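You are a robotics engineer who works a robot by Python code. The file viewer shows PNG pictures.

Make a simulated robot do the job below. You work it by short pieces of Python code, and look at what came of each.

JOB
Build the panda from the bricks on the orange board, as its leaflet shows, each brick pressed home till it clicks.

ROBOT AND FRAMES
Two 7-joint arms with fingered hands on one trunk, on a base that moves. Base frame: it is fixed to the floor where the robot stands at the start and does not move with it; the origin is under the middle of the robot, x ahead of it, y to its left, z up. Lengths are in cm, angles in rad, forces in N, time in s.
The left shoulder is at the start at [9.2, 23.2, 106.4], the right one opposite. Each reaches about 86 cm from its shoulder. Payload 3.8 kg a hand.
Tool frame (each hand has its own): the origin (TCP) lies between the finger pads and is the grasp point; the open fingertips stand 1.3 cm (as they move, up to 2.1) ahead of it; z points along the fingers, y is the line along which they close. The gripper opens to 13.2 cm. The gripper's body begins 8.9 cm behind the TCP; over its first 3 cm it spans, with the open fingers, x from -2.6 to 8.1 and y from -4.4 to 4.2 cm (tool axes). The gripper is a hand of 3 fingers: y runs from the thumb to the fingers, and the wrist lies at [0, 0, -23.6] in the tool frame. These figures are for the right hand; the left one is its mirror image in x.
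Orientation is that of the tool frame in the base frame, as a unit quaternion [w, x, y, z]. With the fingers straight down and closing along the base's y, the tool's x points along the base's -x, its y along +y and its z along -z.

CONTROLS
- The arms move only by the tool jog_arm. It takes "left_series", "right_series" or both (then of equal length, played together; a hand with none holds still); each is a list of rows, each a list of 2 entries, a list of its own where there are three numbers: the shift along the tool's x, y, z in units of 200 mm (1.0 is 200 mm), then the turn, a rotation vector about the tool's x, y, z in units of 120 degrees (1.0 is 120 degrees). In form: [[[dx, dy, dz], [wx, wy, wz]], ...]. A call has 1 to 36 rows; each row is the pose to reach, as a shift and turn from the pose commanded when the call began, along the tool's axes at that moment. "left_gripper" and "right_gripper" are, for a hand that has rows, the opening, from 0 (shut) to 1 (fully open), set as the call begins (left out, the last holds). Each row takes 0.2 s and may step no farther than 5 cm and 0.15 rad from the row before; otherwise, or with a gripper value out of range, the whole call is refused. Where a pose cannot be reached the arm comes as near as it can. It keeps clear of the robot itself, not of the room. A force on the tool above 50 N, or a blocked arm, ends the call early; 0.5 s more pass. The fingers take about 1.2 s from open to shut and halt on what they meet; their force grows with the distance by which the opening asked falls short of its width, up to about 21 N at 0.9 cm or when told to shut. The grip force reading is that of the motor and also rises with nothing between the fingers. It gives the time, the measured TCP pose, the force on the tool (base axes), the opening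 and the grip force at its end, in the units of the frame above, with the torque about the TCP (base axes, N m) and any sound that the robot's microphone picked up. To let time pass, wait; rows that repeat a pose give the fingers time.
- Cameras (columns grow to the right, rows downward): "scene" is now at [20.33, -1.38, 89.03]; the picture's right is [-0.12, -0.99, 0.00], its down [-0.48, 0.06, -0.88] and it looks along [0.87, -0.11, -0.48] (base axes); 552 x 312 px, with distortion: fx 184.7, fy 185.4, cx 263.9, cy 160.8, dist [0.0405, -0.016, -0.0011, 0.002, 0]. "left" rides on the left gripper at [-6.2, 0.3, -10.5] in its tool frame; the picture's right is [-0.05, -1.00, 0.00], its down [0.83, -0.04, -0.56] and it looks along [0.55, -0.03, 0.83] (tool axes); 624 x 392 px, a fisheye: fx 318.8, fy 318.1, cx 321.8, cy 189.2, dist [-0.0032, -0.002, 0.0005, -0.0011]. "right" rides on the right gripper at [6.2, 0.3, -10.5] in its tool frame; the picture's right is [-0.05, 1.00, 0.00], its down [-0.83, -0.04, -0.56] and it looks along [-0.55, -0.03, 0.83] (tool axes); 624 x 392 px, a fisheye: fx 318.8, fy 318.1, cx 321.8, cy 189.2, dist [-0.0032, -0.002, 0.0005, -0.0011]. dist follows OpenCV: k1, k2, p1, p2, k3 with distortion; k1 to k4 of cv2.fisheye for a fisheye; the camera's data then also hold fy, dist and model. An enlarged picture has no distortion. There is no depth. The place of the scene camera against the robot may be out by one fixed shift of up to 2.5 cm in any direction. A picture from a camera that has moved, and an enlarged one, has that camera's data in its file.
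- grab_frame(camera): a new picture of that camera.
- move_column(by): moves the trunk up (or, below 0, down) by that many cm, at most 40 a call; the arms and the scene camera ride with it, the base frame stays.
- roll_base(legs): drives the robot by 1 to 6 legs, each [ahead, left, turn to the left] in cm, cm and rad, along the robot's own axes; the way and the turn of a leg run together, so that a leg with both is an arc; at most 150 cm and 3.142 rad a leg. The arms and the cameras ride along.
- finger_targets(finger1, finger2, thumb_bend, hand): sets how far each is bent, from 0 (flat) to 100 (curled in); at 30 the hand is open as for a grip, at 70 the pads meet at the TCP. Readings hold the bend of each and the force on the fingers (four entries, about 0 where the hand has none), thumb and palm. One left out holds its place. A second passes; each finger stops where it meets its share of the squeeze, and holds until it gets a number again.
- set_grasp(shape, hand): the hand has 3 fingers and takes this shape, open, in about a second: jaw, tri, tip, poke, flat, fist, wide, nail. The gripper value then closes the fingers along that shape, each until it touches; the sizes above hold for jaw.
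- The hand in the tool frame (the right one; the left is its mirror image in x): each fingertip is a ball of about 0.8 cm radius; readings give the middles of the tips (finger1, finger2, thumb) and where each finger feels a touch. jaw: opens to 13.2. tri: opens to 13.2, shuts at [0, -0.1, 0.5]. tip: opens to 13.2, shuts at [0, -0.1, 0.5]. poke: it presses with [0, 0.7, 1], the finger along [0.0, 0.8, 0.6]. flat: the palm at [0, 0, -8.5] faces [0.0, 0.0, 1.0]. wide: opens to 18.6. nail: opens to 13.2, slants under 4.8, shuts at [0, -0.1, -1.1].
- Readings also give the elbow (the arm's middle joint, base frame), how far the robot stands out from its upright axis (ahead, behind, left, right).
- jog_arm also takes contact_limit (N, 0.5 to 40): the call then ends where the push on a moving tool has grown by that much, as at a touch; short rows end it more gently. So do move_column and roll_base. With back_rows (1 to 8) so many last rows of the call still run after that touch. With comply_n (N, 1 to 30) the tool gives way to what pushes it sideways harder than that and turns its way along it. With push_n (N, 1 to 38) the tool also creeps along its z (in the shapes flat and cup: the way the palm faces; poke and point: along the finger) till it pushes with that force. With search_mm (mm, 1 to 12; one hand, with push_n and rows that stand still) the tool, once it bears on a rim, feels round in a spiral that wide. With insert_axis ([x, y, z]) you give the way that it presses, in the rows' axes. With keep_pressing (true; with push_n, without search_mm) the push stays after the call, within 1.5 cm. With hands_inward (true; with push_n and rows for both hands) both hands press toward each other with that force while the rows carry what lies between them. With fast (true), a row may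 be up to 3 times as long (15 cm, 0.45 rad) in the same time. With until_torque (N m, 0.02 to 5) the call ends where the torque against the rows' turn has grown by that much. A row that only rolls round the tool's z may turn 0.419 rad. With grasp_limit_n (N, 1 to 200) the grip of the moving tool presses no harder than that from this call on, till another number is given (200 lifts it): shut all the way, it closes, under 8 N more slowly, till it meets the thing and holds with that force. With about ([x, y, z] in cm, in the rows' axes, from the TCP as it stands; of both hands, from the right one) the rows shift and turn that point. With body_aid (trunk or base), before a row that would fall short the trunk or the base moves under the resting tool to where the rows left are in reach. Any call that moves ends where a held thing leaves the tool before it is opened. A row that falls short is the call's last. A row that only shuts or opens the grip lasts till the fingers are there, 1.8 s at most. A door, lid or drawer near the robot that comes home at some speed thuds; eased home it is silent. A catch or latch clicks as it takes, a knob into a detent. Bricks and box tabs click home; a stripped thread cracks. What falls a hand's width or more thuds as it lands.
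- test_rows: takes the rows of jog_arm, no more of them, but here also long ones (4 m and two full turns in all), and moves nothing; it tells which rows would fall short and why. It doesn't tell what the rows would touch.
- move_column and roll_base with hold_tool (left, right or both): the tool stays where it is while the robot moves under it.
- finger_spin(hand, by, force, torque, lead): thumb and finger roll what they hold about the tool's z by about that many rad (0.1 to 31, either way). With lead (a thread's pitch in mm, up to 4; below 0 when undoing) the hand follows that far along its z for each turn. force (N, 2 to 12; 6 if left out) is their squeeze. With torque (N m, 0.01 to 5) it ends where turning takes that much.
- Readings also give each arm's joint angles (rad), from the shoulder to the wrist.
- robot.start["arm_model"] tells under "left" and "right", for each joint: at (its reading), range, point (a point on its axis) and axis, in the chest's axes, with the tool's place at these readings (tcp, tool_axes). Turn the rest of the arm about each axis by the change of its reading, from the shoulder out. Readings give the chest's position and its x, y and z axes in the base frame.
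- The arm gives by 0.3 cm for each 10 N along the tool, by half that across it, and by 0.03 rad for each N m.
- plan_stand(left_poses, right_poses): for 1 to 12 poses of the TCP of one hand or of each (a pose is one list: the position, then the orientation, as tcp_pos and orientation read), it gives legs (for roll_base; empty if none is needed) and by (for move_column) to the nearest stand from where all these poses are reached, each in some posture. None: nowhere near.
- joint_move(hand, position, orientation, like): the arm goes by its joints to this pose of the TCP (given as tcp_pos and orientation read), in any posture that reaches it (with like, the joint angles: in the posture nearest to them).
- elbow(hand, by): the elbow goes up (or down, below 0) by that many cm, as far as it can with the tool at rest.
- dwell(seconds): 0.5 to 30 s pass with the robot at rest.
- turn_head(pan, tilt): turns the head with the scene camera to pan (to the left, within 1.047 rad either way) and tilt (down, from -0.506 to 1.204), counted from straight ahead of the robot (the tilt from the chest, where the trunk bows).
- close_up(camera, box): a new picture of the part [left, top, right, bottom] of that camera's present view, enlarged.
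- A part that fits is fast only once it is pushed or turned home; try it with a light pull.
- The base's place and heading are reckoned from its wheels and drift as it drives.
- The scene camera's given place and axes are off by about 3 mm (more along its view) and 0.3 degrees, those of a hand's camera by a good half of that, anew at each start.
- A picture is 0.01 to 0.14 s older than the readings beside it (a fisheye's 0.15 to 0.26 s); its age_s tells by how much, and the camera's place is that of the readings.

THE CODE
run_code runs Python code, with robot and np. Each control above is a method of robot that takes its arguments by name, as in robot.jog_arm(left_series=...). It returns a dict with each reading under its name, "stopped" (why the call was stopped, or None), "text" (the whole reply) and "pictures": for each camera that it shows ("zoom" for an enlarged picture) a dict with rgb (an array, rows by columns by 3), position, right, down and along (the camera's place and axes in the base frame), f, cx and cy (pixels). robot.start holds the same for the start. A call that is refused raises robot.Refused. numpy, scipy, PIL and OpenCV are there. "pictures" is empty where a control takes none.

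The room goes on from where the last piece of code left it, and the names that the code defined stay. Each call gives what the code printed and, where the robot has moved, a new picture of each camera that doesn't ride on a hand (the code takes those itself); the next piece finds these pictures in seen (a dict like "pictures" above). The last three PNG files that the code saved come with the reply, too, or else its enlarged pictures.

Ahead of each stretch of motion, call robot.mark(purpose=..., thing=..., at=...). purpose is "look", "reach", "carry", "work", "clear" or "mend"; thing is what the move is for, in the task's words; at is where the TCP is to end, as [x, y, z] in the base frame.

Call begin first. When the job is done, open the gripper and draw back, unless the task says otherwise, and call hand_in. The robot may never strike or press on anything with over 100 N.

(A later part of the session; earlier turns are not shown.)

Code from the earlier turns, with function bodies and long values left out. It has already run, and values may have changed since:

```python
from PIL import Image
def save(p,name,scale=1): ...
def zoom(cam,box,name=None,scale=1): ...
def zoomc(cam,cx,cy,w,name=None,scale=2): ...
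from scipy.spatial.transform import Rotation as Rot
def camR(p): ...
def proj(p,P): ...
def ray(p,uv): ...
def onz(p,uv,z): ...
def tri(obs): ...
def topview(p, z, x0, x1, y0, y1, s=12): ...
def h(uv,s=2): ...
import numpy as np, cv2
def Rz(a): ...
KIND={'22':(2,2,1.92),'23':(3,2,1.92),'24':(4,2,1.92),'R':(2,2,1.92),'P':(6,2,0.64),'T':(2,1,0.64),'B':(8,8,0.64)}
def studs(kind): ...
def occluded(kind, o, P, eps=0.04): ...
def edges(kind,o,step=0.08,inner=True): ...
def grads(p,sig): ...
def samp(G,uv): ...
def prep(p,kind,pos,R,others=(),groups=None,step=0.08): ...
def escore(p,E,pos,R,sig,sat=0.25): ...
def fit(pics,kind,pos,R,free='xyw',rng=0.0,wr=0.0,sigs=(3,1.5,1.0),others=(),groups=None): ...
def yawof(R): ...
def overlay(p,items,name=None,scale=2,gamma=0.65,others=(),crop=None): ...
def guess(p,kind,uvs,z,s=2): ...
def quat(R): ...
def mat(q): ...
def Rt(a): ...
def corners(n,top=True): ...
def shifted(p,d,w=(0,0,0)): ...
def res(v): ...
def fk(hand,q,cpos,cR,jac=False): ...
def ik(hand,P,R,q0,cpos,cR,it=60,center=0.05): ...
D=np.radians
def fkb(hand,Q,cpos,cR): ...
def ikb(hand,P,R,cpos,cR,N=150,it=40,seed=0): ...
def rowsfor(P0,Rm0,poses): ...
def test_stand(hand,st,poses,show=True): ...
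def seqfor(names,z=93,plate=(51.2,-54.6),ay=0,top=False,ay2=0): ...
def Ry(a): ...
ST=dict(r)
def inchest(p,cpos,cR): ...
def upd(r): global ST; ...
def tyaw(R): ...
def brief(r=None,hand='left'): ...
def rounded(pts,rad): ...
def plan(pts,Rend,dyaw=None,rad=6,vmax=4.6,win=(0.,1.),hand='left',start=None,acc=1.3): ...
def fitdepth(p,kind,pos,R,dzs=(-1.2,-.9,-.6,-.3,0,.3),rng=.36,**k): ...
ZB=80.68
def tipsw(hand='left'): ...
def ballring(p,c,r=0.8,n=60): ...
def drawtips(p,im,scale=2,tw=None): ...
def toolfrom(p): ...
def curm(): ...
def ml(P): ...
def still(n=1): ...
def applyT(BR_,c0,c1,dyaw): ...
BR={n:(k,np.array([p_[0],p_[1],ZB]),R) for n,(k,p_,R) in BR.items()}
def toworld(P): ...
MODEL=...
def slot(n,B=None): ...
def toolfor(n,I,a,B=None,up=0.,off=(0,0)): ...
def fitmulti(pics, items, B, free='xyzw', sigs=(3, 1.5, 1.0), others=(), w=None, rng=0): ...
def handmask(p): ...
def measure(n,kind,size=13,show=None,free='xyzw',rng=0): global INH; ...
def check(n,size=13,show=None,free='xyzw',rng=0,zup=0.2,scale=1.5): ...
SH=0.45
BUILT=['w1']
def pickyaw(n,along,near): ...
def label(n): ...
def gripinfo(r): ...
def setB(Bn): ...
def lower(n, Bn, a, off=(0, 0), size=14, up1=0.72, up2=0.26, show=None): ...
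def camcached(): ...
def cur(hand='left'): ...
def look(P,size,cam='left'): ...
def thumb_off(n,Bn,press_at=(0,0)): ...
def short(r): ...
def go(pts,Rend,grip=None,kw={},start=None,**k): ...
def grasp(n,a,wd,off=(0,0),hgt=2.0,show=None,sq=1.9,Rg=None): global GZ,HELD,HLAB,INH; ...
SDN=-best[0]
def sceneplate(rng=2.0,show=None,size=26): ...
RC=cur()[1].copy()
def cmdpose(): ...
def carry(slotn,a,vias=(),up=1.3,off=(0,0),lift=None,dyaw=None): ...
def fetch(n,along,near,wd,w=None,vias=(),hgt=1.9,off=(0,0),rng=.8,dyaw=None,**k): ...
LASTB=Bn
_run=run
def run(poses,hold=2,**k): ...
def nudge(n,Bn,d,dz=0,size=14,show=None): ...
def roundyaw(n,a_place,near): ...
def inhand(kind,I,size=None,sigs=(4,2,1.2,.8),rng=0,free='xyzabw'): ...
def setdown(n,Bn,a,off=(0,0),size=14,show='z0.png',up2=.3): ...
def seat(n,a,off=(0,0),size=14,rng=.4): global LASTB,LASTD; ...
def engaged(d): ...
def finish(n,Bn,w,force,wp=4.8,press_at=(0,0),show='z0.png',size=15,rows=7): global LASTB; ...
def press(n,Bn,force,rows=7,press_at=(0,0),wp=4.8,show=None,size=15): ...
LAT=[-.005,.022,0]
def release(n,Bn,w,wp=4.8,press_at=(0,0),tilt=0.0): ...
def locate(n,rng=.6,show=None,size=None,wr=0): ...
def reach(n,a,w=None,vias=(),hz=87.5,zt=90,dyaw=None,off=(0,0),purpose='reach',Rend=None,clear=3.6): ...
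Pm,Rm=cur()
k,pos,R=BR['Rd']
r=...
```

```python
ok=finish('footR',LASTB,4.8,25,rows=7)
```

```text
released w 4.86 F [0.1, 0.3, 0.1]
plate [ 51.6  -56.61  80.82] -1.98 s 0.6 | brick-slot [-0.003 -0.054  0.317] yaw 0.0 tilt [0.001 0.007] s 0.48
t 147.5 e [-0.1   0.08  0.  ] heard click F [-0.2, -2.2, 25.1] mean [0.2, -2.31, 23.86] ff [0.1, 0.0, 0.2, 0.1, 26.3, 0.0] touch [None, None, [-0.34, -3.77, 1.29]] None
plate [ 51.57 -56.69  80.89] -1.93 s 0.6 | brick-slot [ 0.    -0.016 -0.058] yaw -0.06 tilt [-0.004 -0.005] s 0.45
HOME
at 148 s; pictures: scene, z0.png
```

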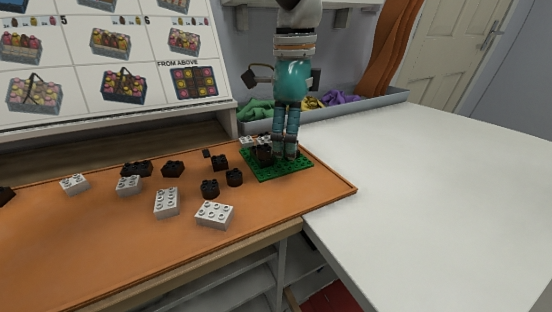

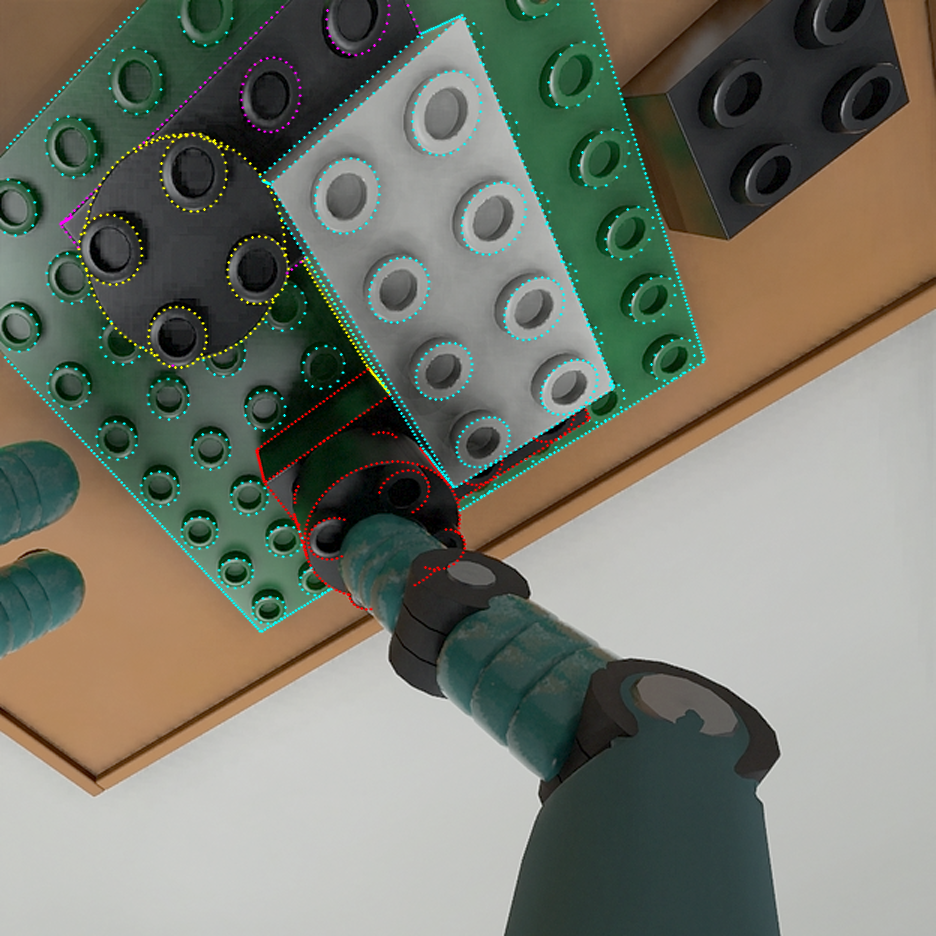

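```python
WIND=np.array(LAT)*25; LAT=[-.004,.015,0]
def press(n,Bn,force,rows=6,press_at=(0,0),wp=4.8,show=None,size=15):
    global WIND
    k,ps,Rs=slot(n,Bn); Pm,Rm=cur(); t=Pm+Rm@np.array([0,-(wp/2+1.05),.4]); e=ps+Bn[2]@np.array([press_at[0],press_at[1],0])-t; e[2]=0
    s=np.array(LAT)*force; fr=[0,.2,.7,1]+[1]*(rows-4); WIND=s
    r=upd(robot.jog_arm(left_series=rowsfor(Pm,Rm,[(Pm+e+s*f,Rm) for f in fr]),push_n=force))
    print('t',r['time_s'],'e',np.round(e,2),'heard',r.get('heard'),'F',r['left_contact_force'],'mean',r.get('left_mean force'),'ff',r['left_finger forces'],'touch',r.get('left_touch'),r['stopped'])
    setB(Bn); return r,check(n,size=size,zup=.08,rng=.2,show=show)
def reach(n,a,w=None,vias=(),hz=87.5,zt=90,dyaw=None,off=(0,0),purpose='reach',Rend=None,clear=3.6):
    global WIND
    k,pos,R=BR[n]; Pm=cur()[0]-[0,0,.02*max(0,ST['left_contact_force'][2])]; st=(Pm,RC); st2=(Pm+WIND,RC); robot.mark(purpose=purpose,thing=label(n),at=ml(pos+[0,0,2]))
    pos=pos+[off[0],off[1],0]; z0=max(zt,Pm[2]+clear+1.5); far=np.linalg.norm((pos-Pm)[:2])>25
    pts=[[Pm[0],Pm[1],z0]]+[[v[0],v[1],v[2] if len(v)>2 else (z0+zt)/2+1] for v in vias]+[[pos[0],pos[1],zt if far else z0],[pos[0],pos[1],hz]]
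    Ltot=rounded([Pm]+pts,2)[1][-1]
    poses=plan(pts,Rt(a) if Rend is None else Rend,dyaw=dyaw,rad=[z0-Pm[2]-2.8]+[25]*len(vias)+[4 if far else 3],win=(3./Ltot,1-1./Ltot),start=st,acc=1.2)
    if w is None: r=run(poses,start=st2)
    else:
        i=min(j for j,(P,R) in enumerate(poses) if P[2]>Pm[2]+2.6)+1
        t=robot.test_rows(left_series=rowsfor(*st2,poses[:36]))
        if 'every row' not in t['text']: print('NOT RUN',t['text']); return None
        r=run(poses[:i],start=st2,hold=0)
        if r and not r['stopped']: r=run(poses[i:],start=poses[i-1],grip=w/13.2)
    if r: short(r); WIND=np.zeros(3)
    return r
ok=fetch('W24b',False,157,3.16,vias=[(53,-10)],rng=1.2); print(ok)
```

```text
t 152.9 P [57.08, 27.71, 86.45] q [1.52, 1.98, -2.38, 1.14, -0.68, 0.92, 0.74] F [0.4, 0.3, 0.6] w 4.88 gf 0.1
W24b [56.29 26.82 80.88] moved [-0.65 -1.04  0.2 ] yaw 157.0 s 0.51
t 155.4 grip w 2.42 gf 20.9 ff [9.3, 9.2, 0.0, 0.0, 18.5, 0.0] tips [[-1.22, 1.93, 0.46], [1.25, 1.8, 0.46], [-0.01, -1.75, 0.37]] touch [[-1.2, 1.67, 0.48], [1.25, 1.59, 0.53], [0.0, -1.53, 0.3]] F [0.0, 0.0, -0.3] None None
in tool [0.09 0.   1.91] axis [-0.005  0.016] yaw -179.7 s 0.5
True
at 155 s; pictures: scene, z1.png
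```

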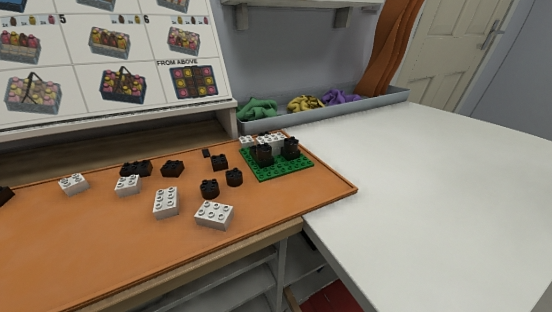

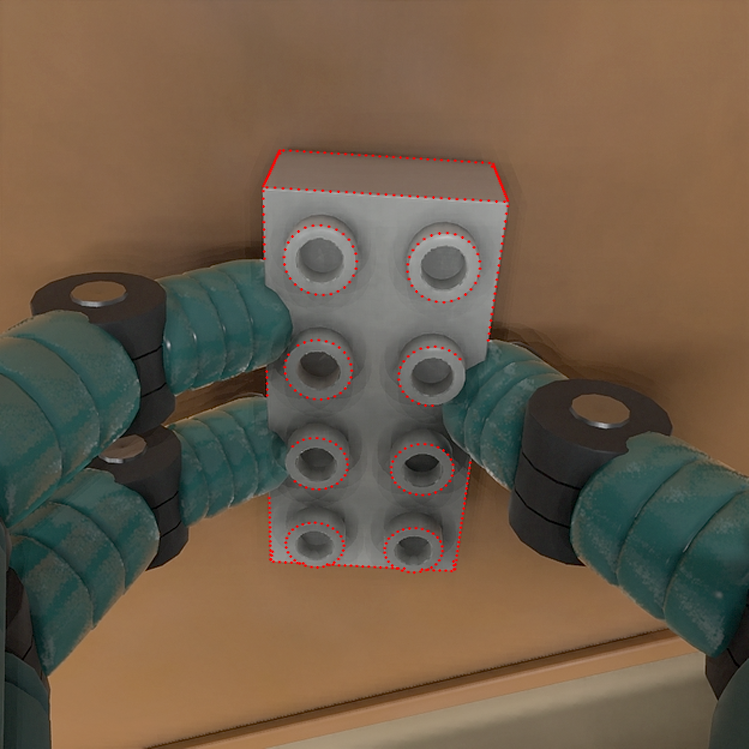

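```python
del BR['W24b']
def sceneplate(rng=.4,show=None,size=24):
    B=BR['B']; top=max([MODEL[m][3] for m in BUILT])+2
    zs=handmask(look(B[1]+[0,0,top/2],size+top*1.5,'scene'))
    Bs,s=fitmulti([zs],[B]+[slot(m,B) for m in BUILT],B,rng=rng,sigs=(3,1.5,1),free='xyw')
    print('plate by head camera',np.round(Bs[1],2),round(np.degrees(yawof(Bs[2])),2),'moved',np.round(Bs[1]-B[1],2),'s',round(s,2))
    if show: Image.fromarray(overlay(zs,[Bs]+[slot(m,Bs) for m in BUILT],scale=2)).save(show)
    return Bs,s
Bs,s=sceneplate()
if s>.5:
    r=carry('belly2',90,[(53,-10)],up=1.4)
    if r and not r['stopped'] and seat('belly2',90,rng=.6): ok=finish('belly2',LASTB,4.8,30)
```

```text
plate by head camera [ 51.9  -56.61  80.68] -1.18 moved [0.33 0.09 0.  ] s 0.57
t 160.9 P [53.25, -56.83, 88.77] q [1.7, 0.44, -1.48, 0.96, -1.45, 1.39, 1.39] F [-0.2, 0.1, 0.0] w 2.41 gf 21.0
in tool [ 0.1  -0.02  1.93] axis [-0.003  0.019] yaw -179.7 s 0.56
plate [ 51.58 -56.59  80.82] -1.84 s 0.58 | brick-slot [ 0.063 -0.296  1.553] yaw 0.18 tilt [-0.006  0.001]
set down F [-1.1, 1.0, 1.4]
in tool [ 0.12 -0.02  1.92] axis [-0.012  0.017] yaw -179.6 s 0.56
plate [ 51.67 -56.69  80.7 ] -1.8 s 0.57 | brick-slot [-0.014  0.159  0.412] yaw -0.37 tilt [0.002 0.007]
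nudge F [-0.2, -0.2, 2.5]
in tool [ 0.11 -0.07  1.97] axis [-0.005 -0.003] yaw -179.9 s 0.56
plate [ 51.67 -56.77  80.91] -1.78 s 0.57 | brick-slot [ 0.002 -0.008  0.346] yaw -0.15 tilt [0.023 0.001]
released w 4.82 F [0.6, -0.4, 0.2]
plate [ 50.95 -56.59  80.88] -1.72 s 0.56 | brick-slot [-0.019 -0.01   0.358] yaw -0.21 tilt [0.033 0.001] s 0.53
t 168.5 e [-0.55  0.05  0.  ] heard None F [-0.3, -0.4, 31.8] mean [0.24, -1.55, 28.31] ff [0.0, 0.0, 0.0, 0.0, 34.0, 0.0] touch [None, None, [-0.21, -3.39, 1.15]] None
plate [ 51.68 -56.64  80.87] -1.76 s 0.56 | brick-slot [-0.019  0.023  0.222] yaw 0.07 tilt [-0.108 -0.002] s 0.45
NOT HOME
at 169 s; pictures: scene, z0.png
```

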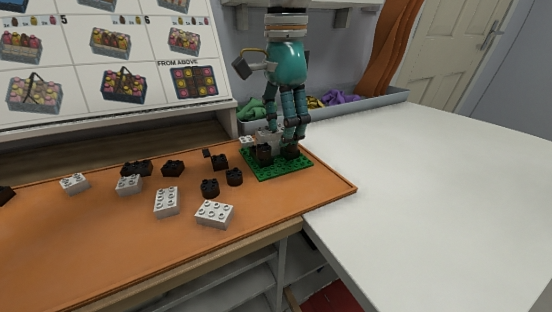

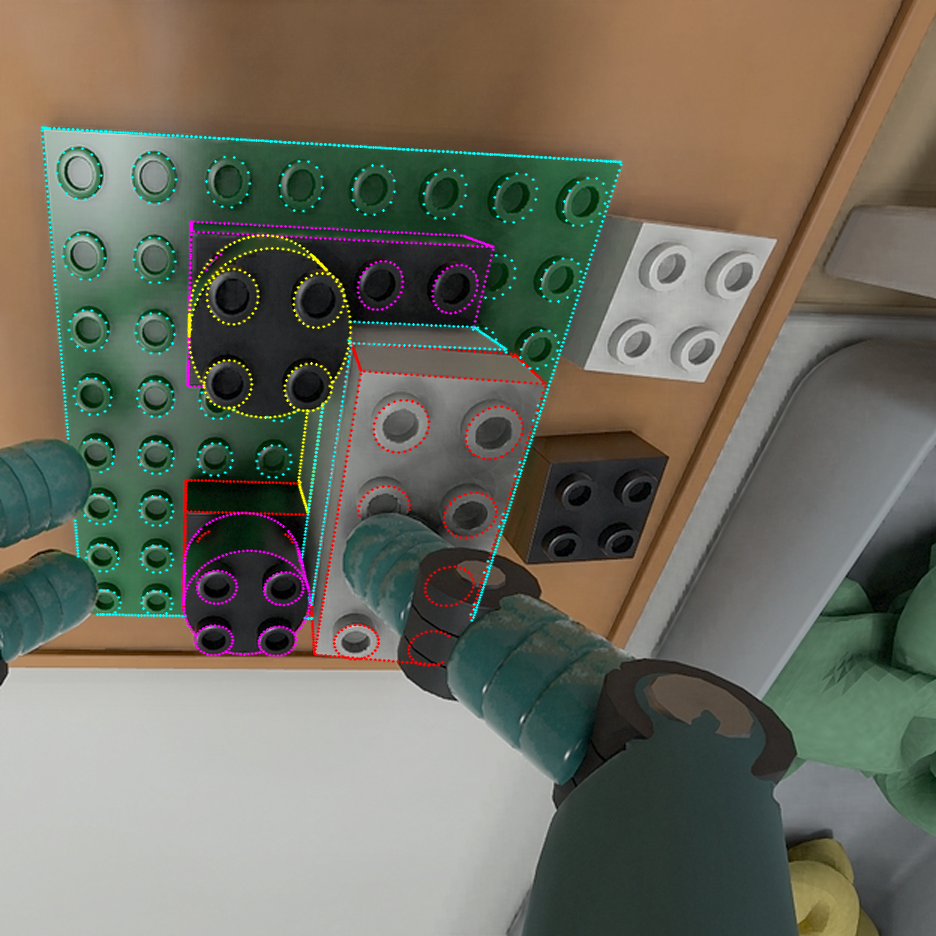

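```python
def run(poses,hold=4,**k):
    return _run(list(poses)+[poses[-1]]*hold,**k)
def release(n,Bn,w,wp=4.8,press_at=(0,0),tilt=0.0):
    Pm,Rm=cur(); k,ps,Rs=slot(n,Bn); H=KIND[k][2]+(0 if k=='T' else SH)
    Rp=Rt(tyaw(Rm))@Rot.from_rotvec([tilt,0,0]).as_matrix()
    c=ps+Bn[2]@np.array([press_at[0],press_at[1],0])+[0,0,H+.3+.85+.45]; Pp=c-Rp@np.array([0,-(wp/2+1.05),.4])
    robot.mark(purpose='work',thing='press '+HLAB+' home',at=ml(Pp-[0,0,1]))
    f=max(0,ST['left_contact_force'][2])*.03; up=Pp[2]-Pm[2]+f
    poses=[(Pm+[0,0,f*.7],Rm),(Pm+[0,0,f+.1],Rm),(Pm+[0,0,f+.1+.35*(up-f)],Rm),(Pm+[0,0,up-.1],Rm)]
    P1=poses[-1][0]; Pq=Pp+[0,0,f]; p2=[(P1+(Pq-P1)*t+[0,0,.35*(1-t)],Rp) for t in(.3,.75,1)]
    if abs(w-wp)>.05:
        r=run(poses,grip=w/13.2,hold=0); r=run(p2,start=poses[-1],grip=wp/13.2)
    else: r=run(poses+p2,grip=w/13.2)
    print('released w',r['left_width'],'F',r['left_contact_force']); return Rp
def repress(n,force,press_at=(0,0),wp=4.8,size=15):
    global LASTB,WIND
    Bn=LASTB; Pm,Rm=cur(); k,ps,Rs=slot(n,Bn); Rp=Rt(tyaw(RC)); H=KIND[k][2]+(0 if k=='T' else SH)
    c=ps+Bn[2]@np.array([press_at[0],press_at[1],0])+[0,0,H+.3+.85+.5]; Pp=c-Rp@np.array([0,-(wp/2+1.05),.4])
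    robot.mark(purpose='mend',thing='press '+HLAB+' home again',at=ml(Pp-[0,0,1]))
    P0=Pm-[0,0,.02*max(0,ST['left_contact_force'][2])]
    r=run([(np.r_[Pm[:2],.5*(P0[2]+Pp[2])],RC),(np.r_[Pm[:2],Pp[2]+.2],RC),(Pp,Rp)],start=(P0+WIND,RC)); WIND=np.zeros(3)
    Bn,it,d=check(n,size=size,zup=.15,rng=.3,show='z0.png'); LASTB=Bn; return Bn,it,d
Pm,Rm=cur(); print('thumb touched at',Pm+Rm@np.array(ST['left_touch'][2])-slot('belly2',LASTB)[1])
Bn,it,d=repress('belly2',30,press_at=(.15,0))
if max(abs(d[0]),abs(d[1]))<.12:
    r,(Bn,it,d)=press('belly2',Bn,31,press_at=(.15,0),show='z0.png'); setB(Bn); LASTB=Bn
```

```text
thumb touched at [-0.70021845  0.2495677   2.17264978]
plate [ 52.54 -56.82  80.83] 0.1 s 0.56 | brick-slot [-0.012  0.019  0.215] yaw -0.06 tilt [-0.099 -0.005] s 0.47
t 172.7 e [0.74 0.02 0.  ] heard click F [-3.9, 0.0, 33.4] mean [-2.37, -1.24, 31.34] ff [0.0, 0.1, 0.1, 0.0, 33.8, 0.0] touch [None, None, [-0.26, -3.31, 1.33]] None
plate [ 52.65 -56.8   80.74] 0.14 s 0.56 | brick-slot [-0.017  0.01   0.033] yaw -0.11 tilt [ 0.008 -0.002] s 0.45
at 173 s; pictures: scene, z0.png
```

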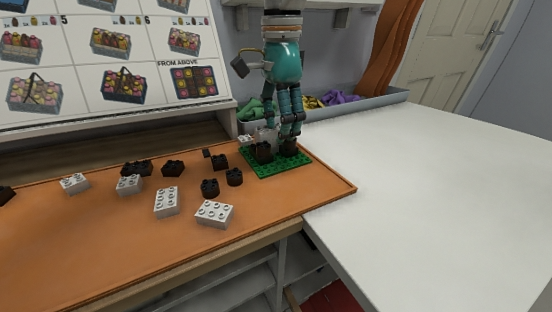

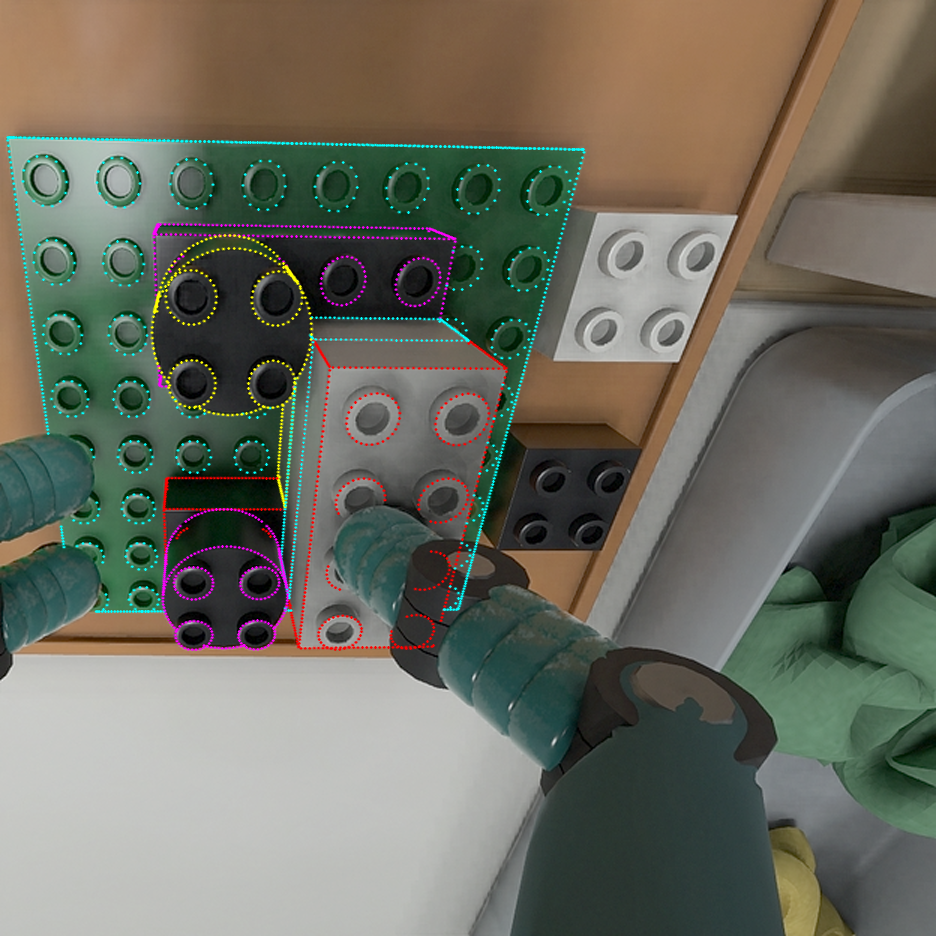

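```python
BUILT.append('belly2')
Pm,Rm=cur(); dv=np.array([49.7-Bn[1][0],-56.0-Bn[1][1],0]); print(dv)
robot.mark(purpose='mend',thing='green base plate back to its place',at=ml(Pm+dv))
P0=Pm+WIND; poses=[(Pm+WIND*f,Rm) for f in (.4,0,0)]+[(Pm+dv*t,Rm) for t in (.06,.2,.38,.58,.77,.92,1,1,1,1,1)]
r=upd(robot.jog_arm(left_series=rowsfor(P0,Rm,poses),push_n=2.5)); WIND=np.zeros(3); print(r.get('heard'),r['left_contact_force'],r['stopped'],r['left_tcp_pos'])
BR['B']=('B',BR['B'][1]+dv,BR['B'][2])
Bs,s=sceneplate(rng=1.0,show='z0.png')
```

```text
[-2.94756685  0.80445106  0.        ]
None [2.1, 0.3, 3.6] None [48.02, -55.88, 88.54]
plate by head camera [ 50.22 -56.14  80.68] 4.68 moved [ 0.52 -0.14  0.  ] s 0.52
at 176 s; pictures: scene, z0.png
```

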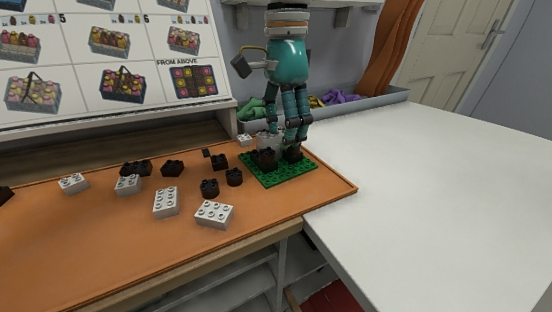

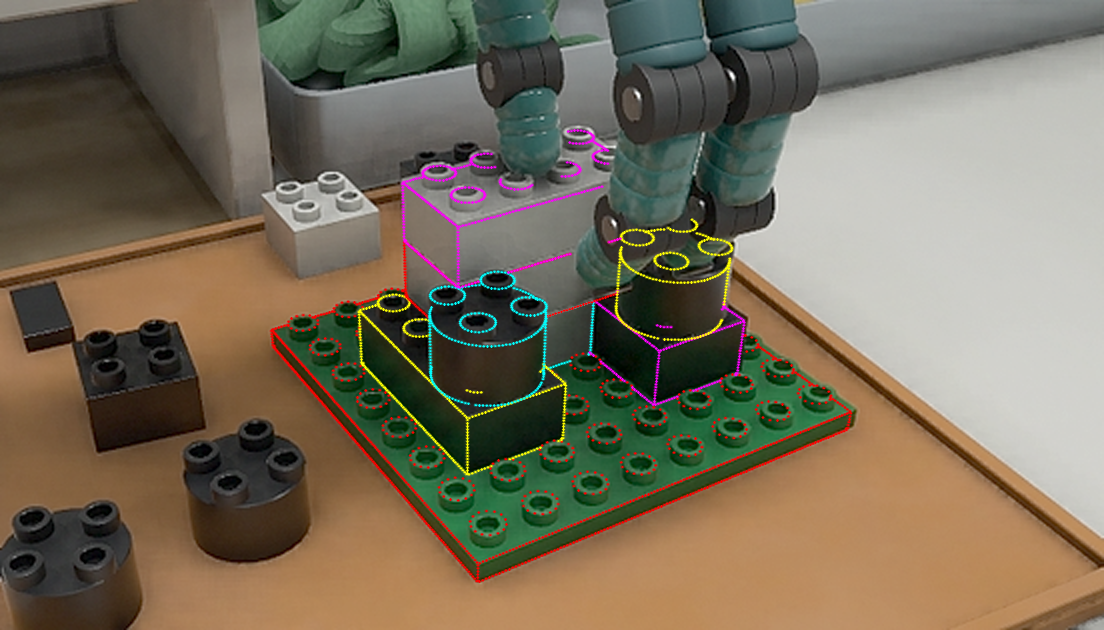

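```python
Bn,it,d=check('belly2',size=15,zup=.08,rng=.6); setB(Bn)
c=np.array([64,-52.8,90.]); za=look(c,14); zb_=look(c,24,'scene')
print(proj(camcached(),c),za['position'])
def marks(z,pts,scale):
    im=overlay(z,[],scale=scale,gamma=.8)
    for u,v in (proj(z,pts)+.5)*scale-.5: cv2.circle(im,(int(u),int(v)),4,(255,0,0),1)
    return im
Image.fromarray(marks(za,[c],1.5)).save('z0.png'); Image.fromarray(marks(zb_,[c],2)).save('z1.png')
```

```text
plate [ 50.04 -56.25  80.78] 4.17 s 0.57 | brick-slot [-0.015  0.009  0.038] yaw -0.09 tilt [ 0.009 -0.002] s 0.46
[[648.15202745 142.09645305]] [ 47.9  -49.82  99.1 ]
at 176 s; pictures: z0.png, z1.png
```

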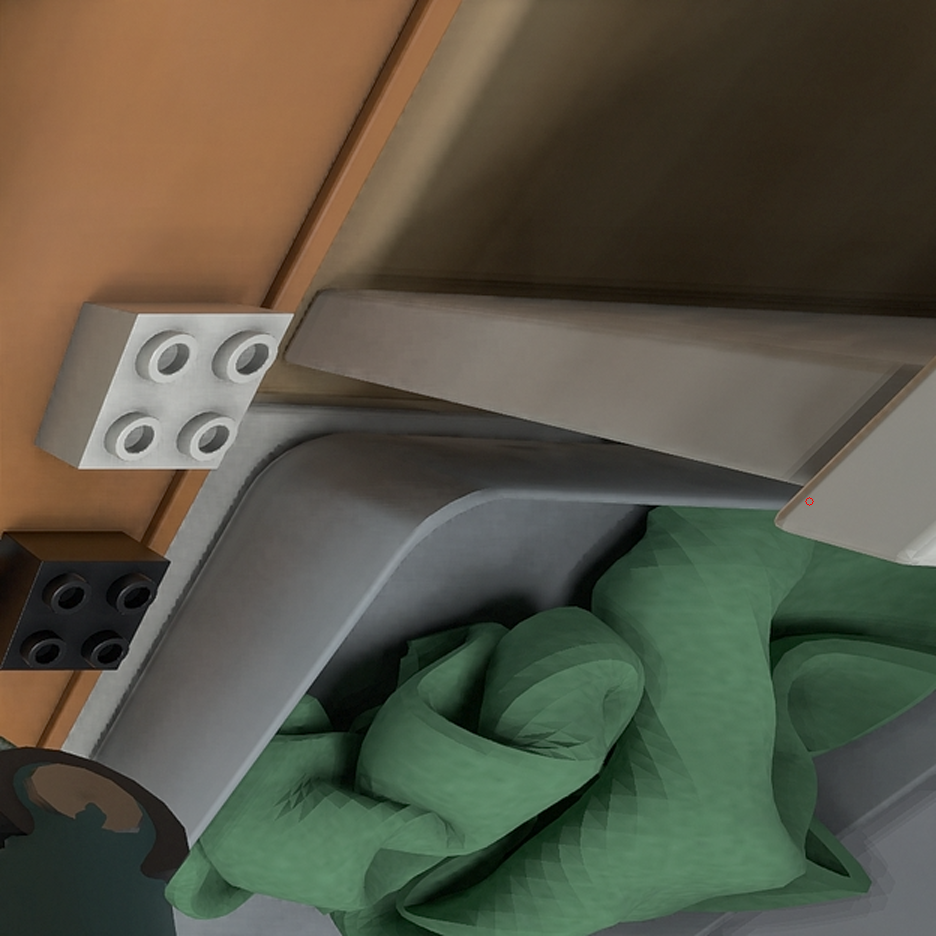

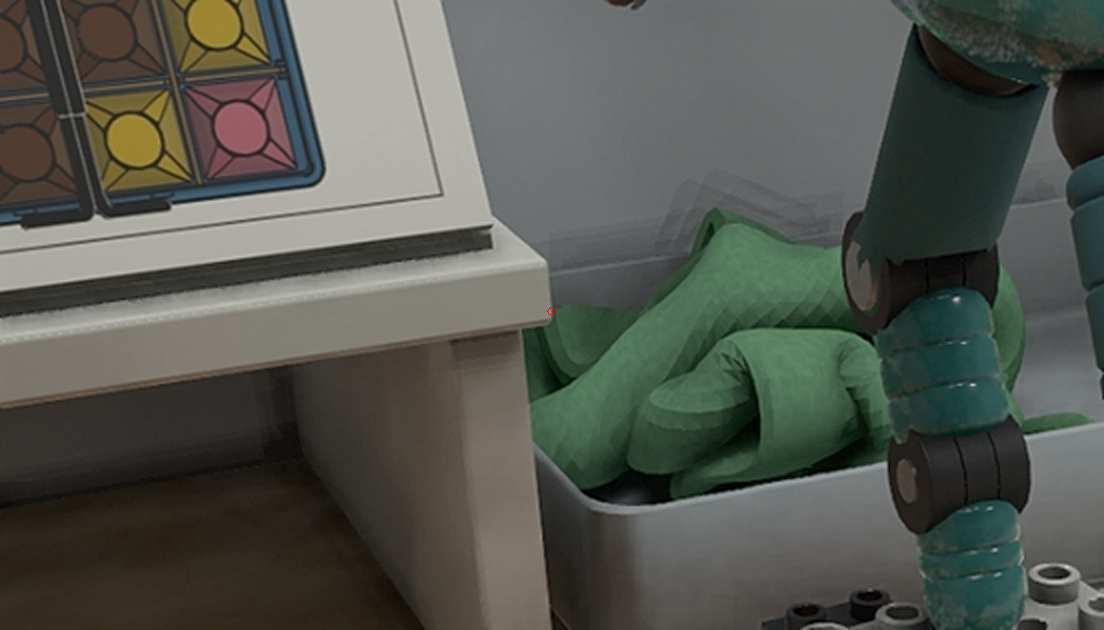

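```python
for nm,a,b in (('shelf bottom',(776,522),(551,324)),('shelf top',(902,562),(547,264)),('tray rim',(440,512),(600,510))):
    X,e=tri([(za,h(a,1.5)),(zb_,h(b,2))]); print(nm,np.round(X,2),e)
print('back rim',onz(za,[h((420,0),1.5),h((262,305),1.5)],ZB+.3))
print('tray rim near',onz(za,[h((190,843),1.5)],85.5))
BR['W22d']=('22',np.array([60.7,-53.1,ZB]),Rz(D(90))); BR['K22c']=('22',np.array([60.7,-58.4,ZB]),Rz(D(90)))
locate('W22d',rng=.7,wr=.07,show='z0.png'); locate('K22c',rng=.7,wr=.07,show='z1.png')
p=shifted(robot.grab_frame(camera='scene')['pictures']['scene'],SDN); zsh=look(np.array([64.5,-15,90.]),26,'scene')
Image.fromarray(marks(zsh,[[x,y,z] for y in(-25,-20,-15,-10) for x,z in((63.6+.019*(y+53),89.85),(63.6+.019*(y+53),91.3))],2)).save('z2.png')
```

```text
shelf bottom [ 65.2  -53.26  89.29] [array([ 9.2, -3.3]), array([2.5, 1.1])]
shelf top [ 65.21 -53.3   90.52] [array([13.8, -3.7]), array([3. , 1.6])]
tray rim [ 66.69 -54.78  84.27] [array([11.7, -8.4]), array([7. , 0.8])]
back rim [[ 63.53809756 -46.57736785  80.98      ]
 [ 63.39155142 -51.59861732  80.98      ]]
tray rim near [[ 64.59244358 -63.68951222  85.5       ]]
W22d [ 61.14 -53.19  80.74] moved [ 0.44 -0.09  0.06] yaw 91.3 s 0.53
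K22c [ 61.29 -58.62  80.72] moved [ 0.59 -0.22  0.04] yaw 91.2 s 0.63
at 176 s; pictures: z0.png, z1.png, z2.png
```

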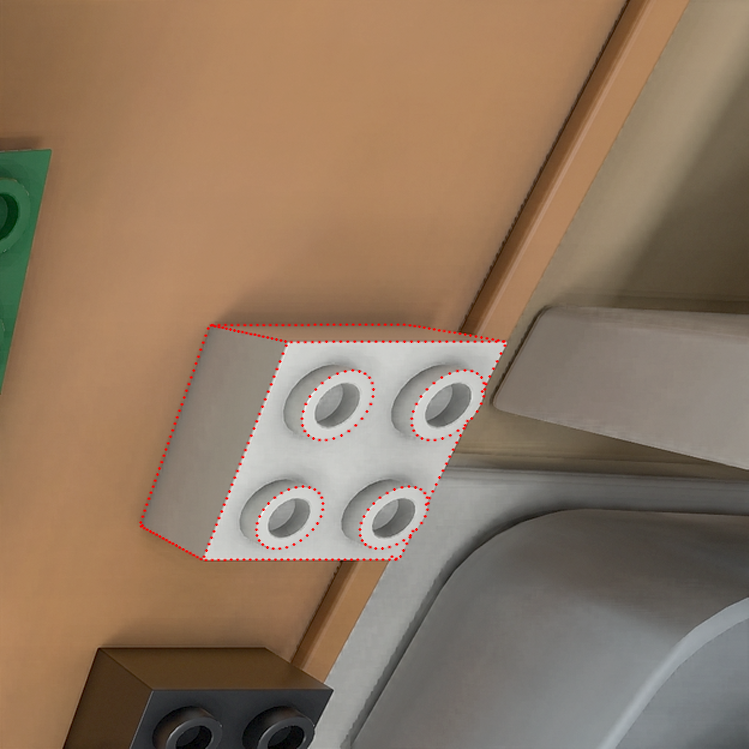

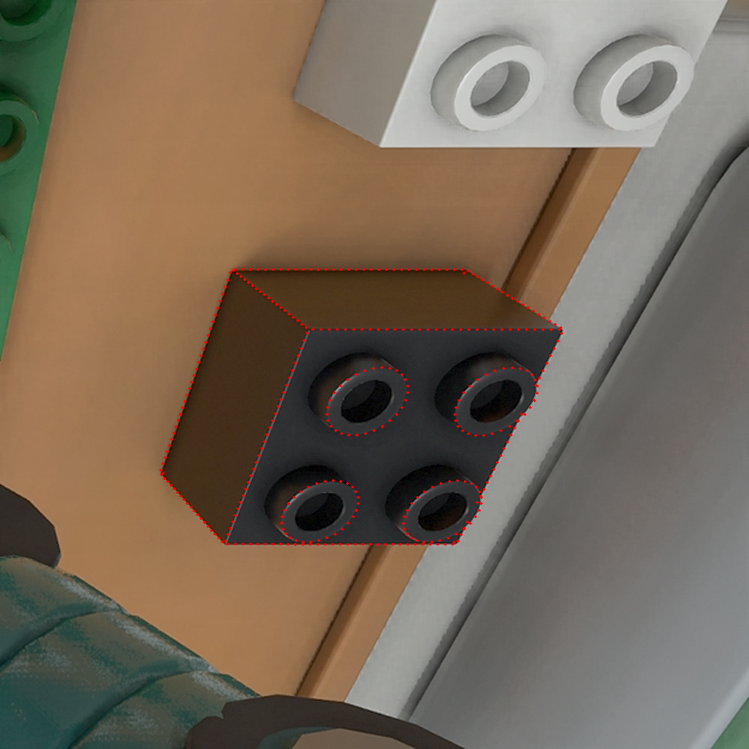

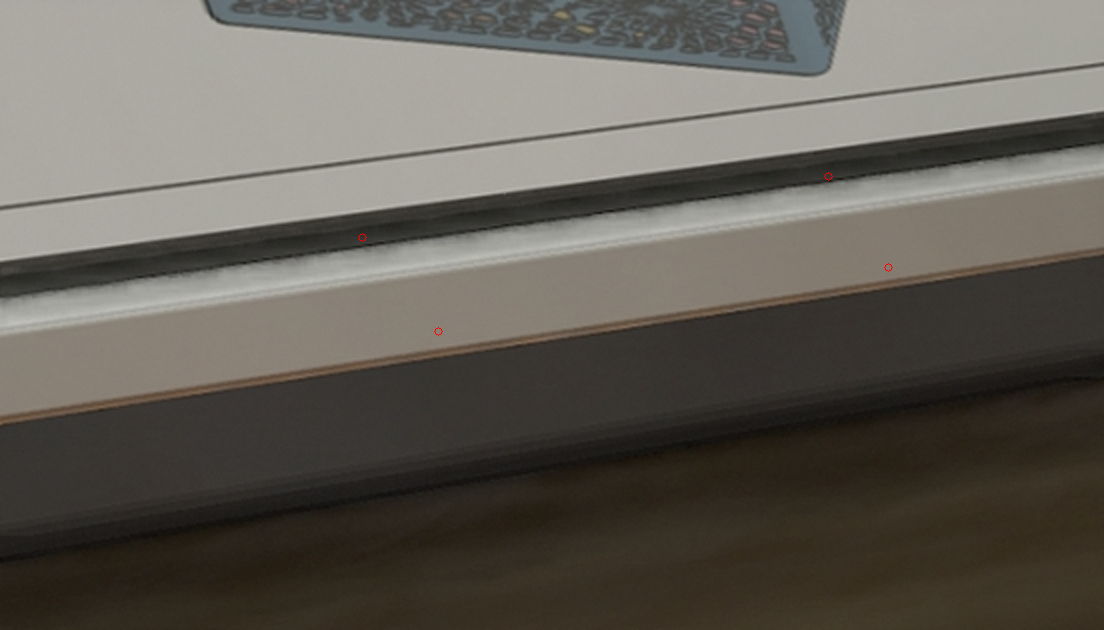

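```python
BR['P']=('P',BR['P'][1]+[-.3,-.2,0],BR['P'][2]); k,pos,R=BR['P']; a=pickyaw('P',False,75)
Pm,Rm=cur(); robot.mark(purpose='reach',thing='black 2x6 plate',at=ml(pos+[0,0,1.3]))
st=(Pm,RC); pts=[[Pm[0],Pm[1],93.5],[52,-25,93.5],[pos[0]-2.5,pos[1],92],[pos[0]-1.2,pos[1],86.5]]
poses=plan(pts,Rt(a),rad=[2.2,20,4],win=(.05,.97),start=st,acc=1.2)
t=robot.test_rows(left_series=rowsfor(*st,poses)); print(t['text'].split('\n')[0],len(poses))
i=min(j for j,(P,R_) in enumerate(poses) if P[1]>-44)
r=run(poses[:i+1],start=st,hold=0)
r=upd(robot.set_grasp(shape='nail',hand='left')); gripinfo(r)
r=run(poses[i+1:],start=poses[i],grip=4.2/13.2); short(r); gripinfo(r)
s=locate('P',rng=.8,show='z0.png')
zt=look(cur()[0],13); Image.fromarray(drawtips(zt,overlay(zt,[],scale=1.4),1.4)).save('z1.png')
```

```text
every row is in reach 19
t 179.1 grip w 13.09 gf 0.0 ff [0.0, 0.1, 0.0, 0.0, 0.0, 0.1] tips [[-1.15, 7.23, 0.61], [1.18, 7.21, 0.6], [-0.04, -7.34, 0.43]] touch None F [-0.3, 0.3, 0.1] None None
t 182.7 P [57.28, 4.96, 86.48] q [1.29, 1.99, -1.75, 1.82, -1.32, 0.92, 0.28] F [-1.2, 0.7, 0.3] w 4.12 gf 0.1
t 182.7 grip w 4.12 gf 0.1 ff [0.0, 0.1, 0.1, 0.0, 0.0, 0.1] tips [[-1.27, 2.86, -1.11], [1.22, 2.86, -1.15], [0.04, -2.97, -1.21]] touch None F [-1.2, 0.7, 0.3] None None
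P [58.89  4.88 80.84] moved [ 0.15 -0.04  0.16] yaw -104.7 s 0.62
at 183 s; pictures: scene, z0.png, z1.png
```

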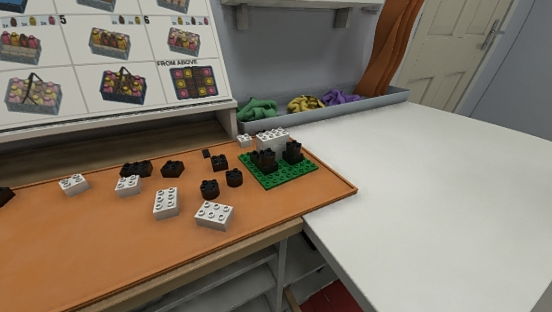

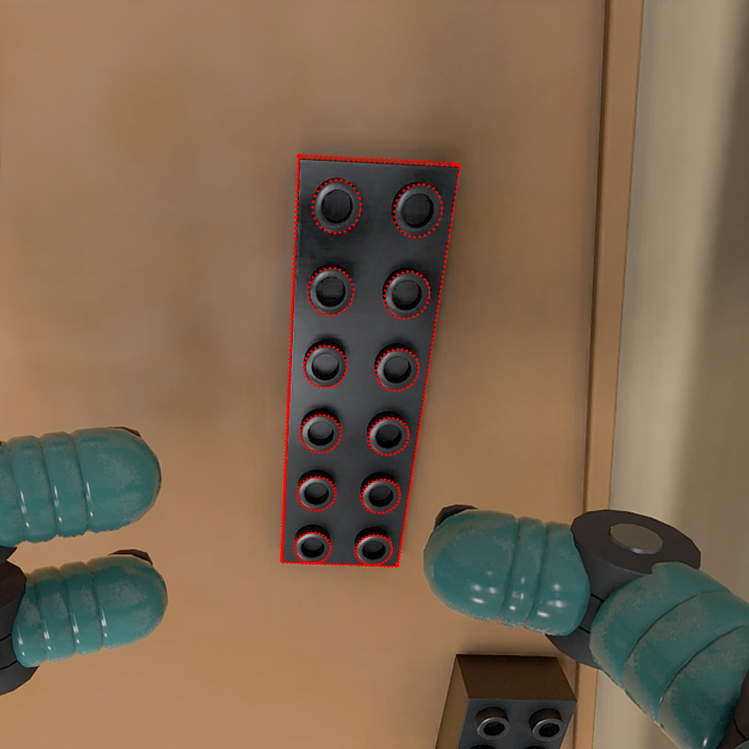

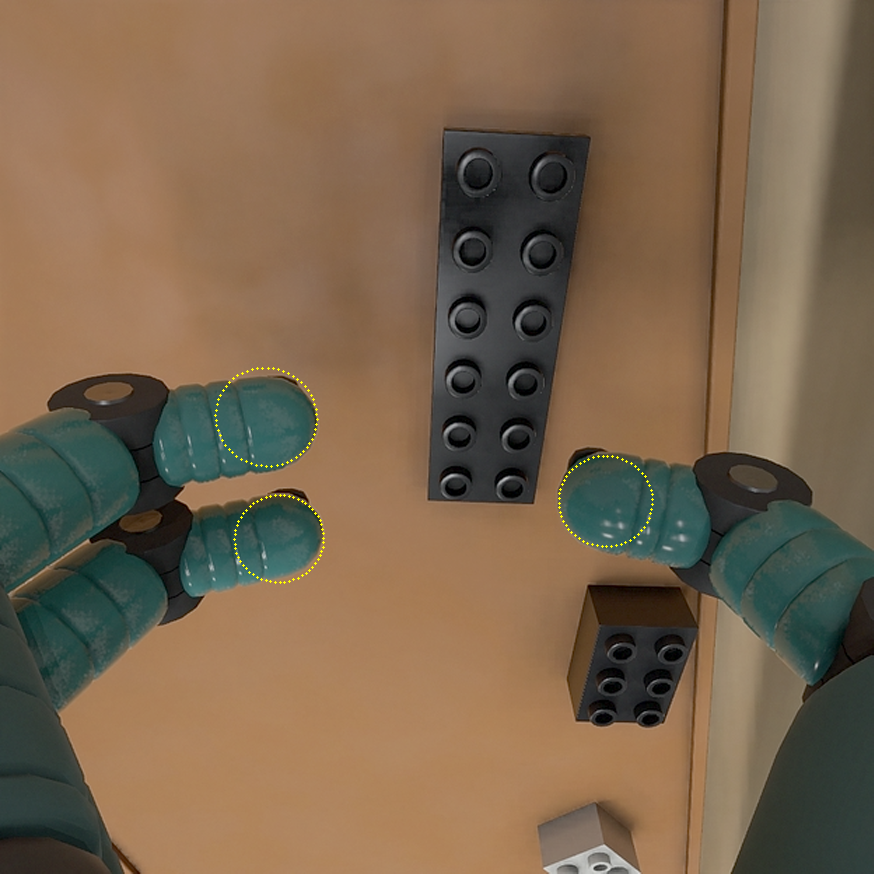

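```python
k,pos,R=BR['P']; a=pickyaw('P',False,75); Rg=Rt(a); Pm,Rm=cur(); HLAB='black 2x6 plate'
G=np.array([pos[0],pos[1],.5*(pos[2]+ZB)+.35]); robot.mark(purpose='reach',thing=HLAB,at=ml(G))
r=run(plan([[Pm[0],Pm[1],G[2]+1.7],G+[0,0,1.2],G],Rg,rad=.9,vmax=.9,acc=.5,win=(0,.4)),contact_limit=6); short(r)
if not r['stopped']:
    z=look(pos+[0,0,.5],12); Pm,Rm=cur(); pb,Rb,s=fit([handmask(z)],'P',pos,R,free='xyzw',rng=.24); print('in tool',Rm.T@(pb-Pm),s)
    Image.fromarray(drawtips(z,overlay(z,[('P',pb,Rb)],scale=1.3),1.3)).save('z1.png')
```

```text
t 186.2 P [58.86, 4.98, 80.99] q [1.21, 1.85, -1.8, 1.7, -1.3, 0.79, 0.26] F [-0.2, 0.3, 0.3] w 4.12 gf 0.0
in tool [ 0.02797763 -0.04686403  0.19495637] 0.6178586901625032
at 186 s; pictures: scene, z1.png
```

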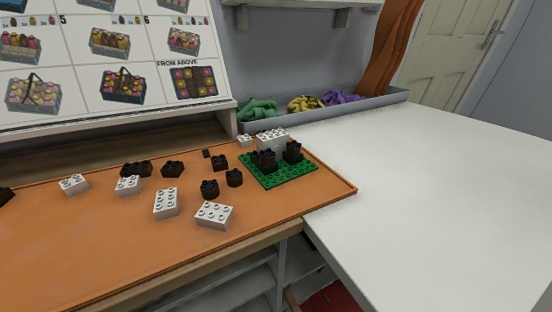

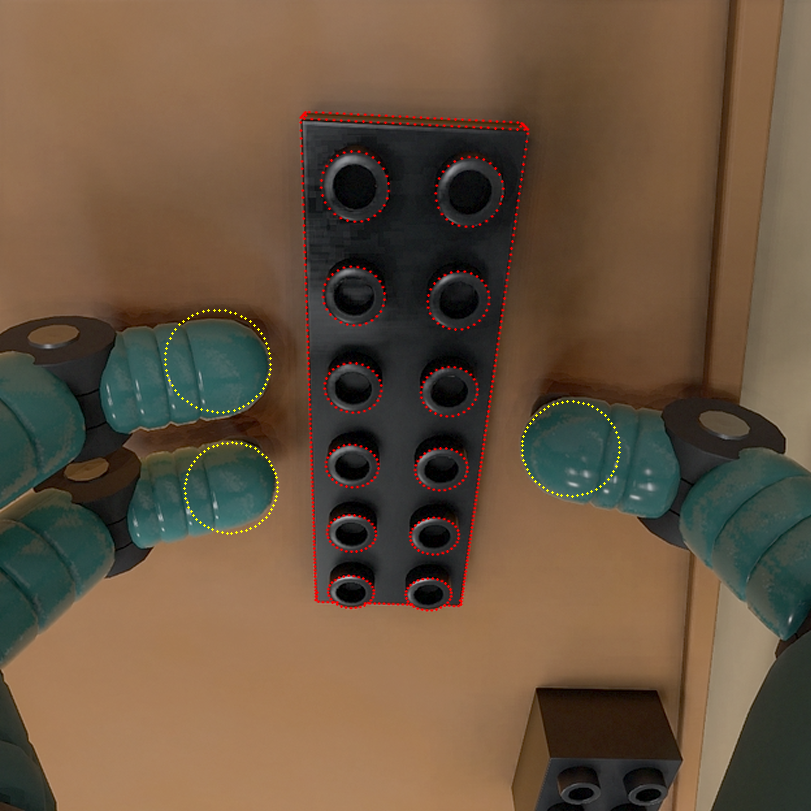

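```python
r=upd(robot.jog_arm(left_series=still(3),push_n=3)); gripinfo(r); print(r['left_tcp_pos'])
r=upd(robot.jog_arm(left_series=still(3),left_gripper=0.0,grasp_limit_n=5,push_n=3)); gripinfo(r); print(r['left_tcp_pos'])
Pm,Rm=cur(); INH=(np.array([0,0,-.15]),Rm.T@Rb); HELD='P'; INH,GZ,it=inhand('P',INH,rng=.24)
if r['left_grip_force']>2:
    robot.mark(purpose='carry',thing=HLAB,at=ml(slot('plate')[1]))
    r=run([(Pm+[0,0,.7],Rm),(Pm+[-.3,0,1.5],Rm),(Pm+[-1,0,2.1],Rm)]); gripinfo(r)
    INH,GZ,it=inhand('P',INH,rng=.24)
Image.fromarray(drawtips(GZ,overlay(GZ,[it],scale=1.5),1.5)).save('z1.png')
```

```text
t 187.1 grip w 4.12 gf 0.1 ff [0.0, 0.0, 0.1, 0.0, 0.1, 0.0] tips [[-1.27, 2.86, -1.11], [1.22, 2.86, -1.15], [0.04, -2.97, -1.21]] touch None F [0.4, 0.1, 0.1] None None
[58.94, 4.96, 80.65]
t 189.1 grip w 2.54 gf 5.5 ff [2.6, 2.4, 0.0, 0.0, 4.8, 0.0] tips [[-1.19, 1.98, -1.1], [1.21, 2.04, -1.07], [-0.02, -2.32, -1.23]] touch [[-1.19, 1.4, -0.68], [1.2, 1.45, -0.63], [-0.02, -1.7, -0.68]] F [0.0, 0.3, 3.1] None None
[58.92, 4.98, 80.7]
in tool [ 0.02 -0.16 -0.08] axis [-0.005 -0.01 ] yaw 0.3 s 0.61
t 190.6 grip w 2.47 gf 4.9 ff [1.6, 1.7, 0.0, 0.0, 3.4, 0.1] tips [[-1.15, 1.96, -1.04], [1.19, 1.91, -1.13], [-0.02, -2.32, -1.23]] touch [[-1.15, 1.38, -0.48], [1.12, 1.39, -0.49], [-0.05, -1.68, -0.38]] F [-0.5, -0.1, 1.0] None None
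in tool [ 0.01 -0.18  0.03] axis [-0.004 -0.   ] yaw 0.3 s 0.63
at 191 s; pictures: scene, z1.png
```

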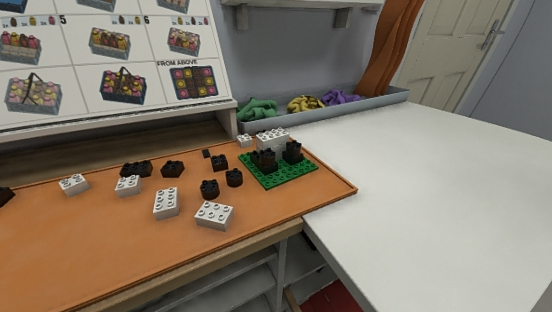

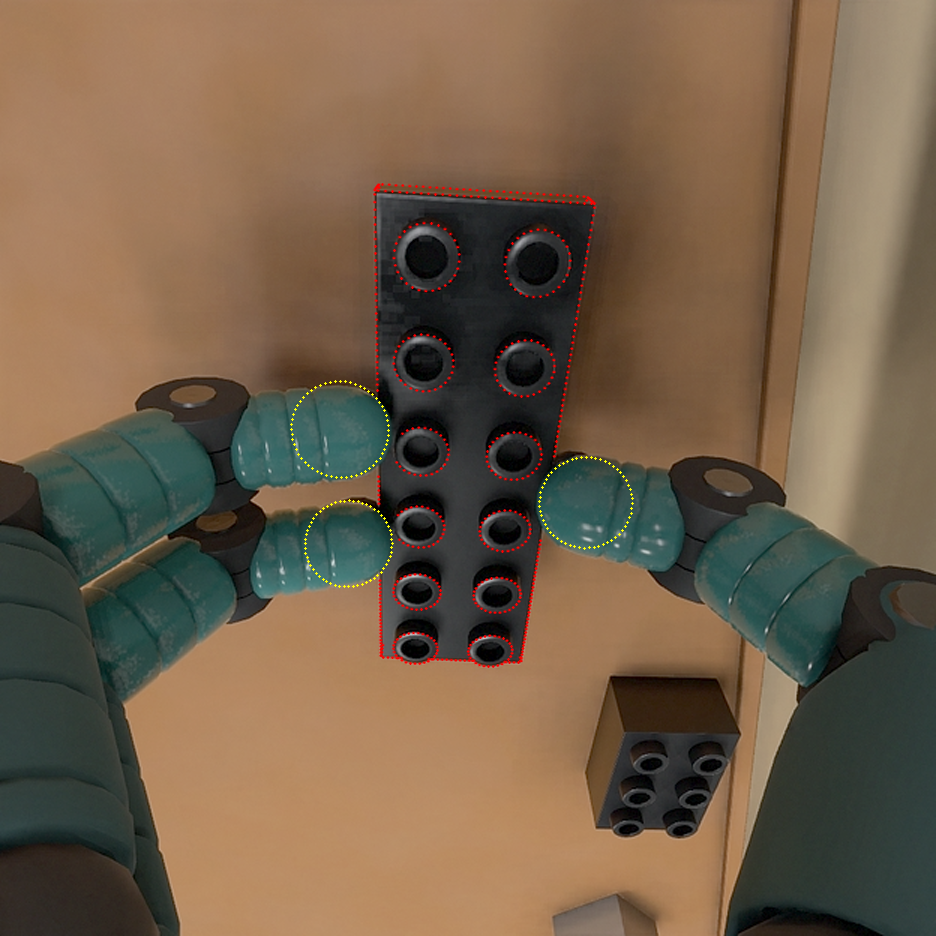

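```python
del BR['P']
Pt,Rtg=toolfor('plate',INH,D(94),up=1.5); st=(cur()[0],RC); Pm=st[0]
pts=[Pm+[-1.6,0,.8],[Pm[0]-3,Pm[1]-1,88],[52,-25,92],[Pt[0],Pt[1],92],Pt]
r=go(pts,Rtg,rad=[1,4,20,2.5],win=(.1,.95),acc=.6,vmax=4.0,start=st); gripinfo(r)
if not r['stopped']: Bn,it,d=measure('plate','P',show='z0.png',rng=.6,size=16)
```

```text
t 196.3 P [51.47, -55.96, 88.64] q [1.68, 0.48, -1.47, 1.1, -1.5, 1.38, 1.59] F [-0.1, -0.5, -0.1] w 2.46 gf 5.8
t 196.3 grip w 2.46 gf 5.8 ff [1.6, 1.5, 0.0, 0.0, 3.0, 0.1] tips [[-1.15, 1.96, -1.04], [1.19, 1.91, -1.13], [-0.02, -2.32, -1.23]] touch [[-1.24, 1.35, -0.42], [1.07, 1.34, -0.37], [-0.03, -1.84, -0.4]] F [-0.1, -0.5, -0.1] None None
in tool [ 0.02 -0.21  0.06] axis [-0.007  0.007] yaw 0.3 s 0.64
plate [ 49.88 -56.07  80.72] 4.26 s 0.6 | brick-slot [0.264 0.017 1.298] yaw -0.19 tilt [-0.01   0.004]
at 196 s; pictures: scene, z0.png
```

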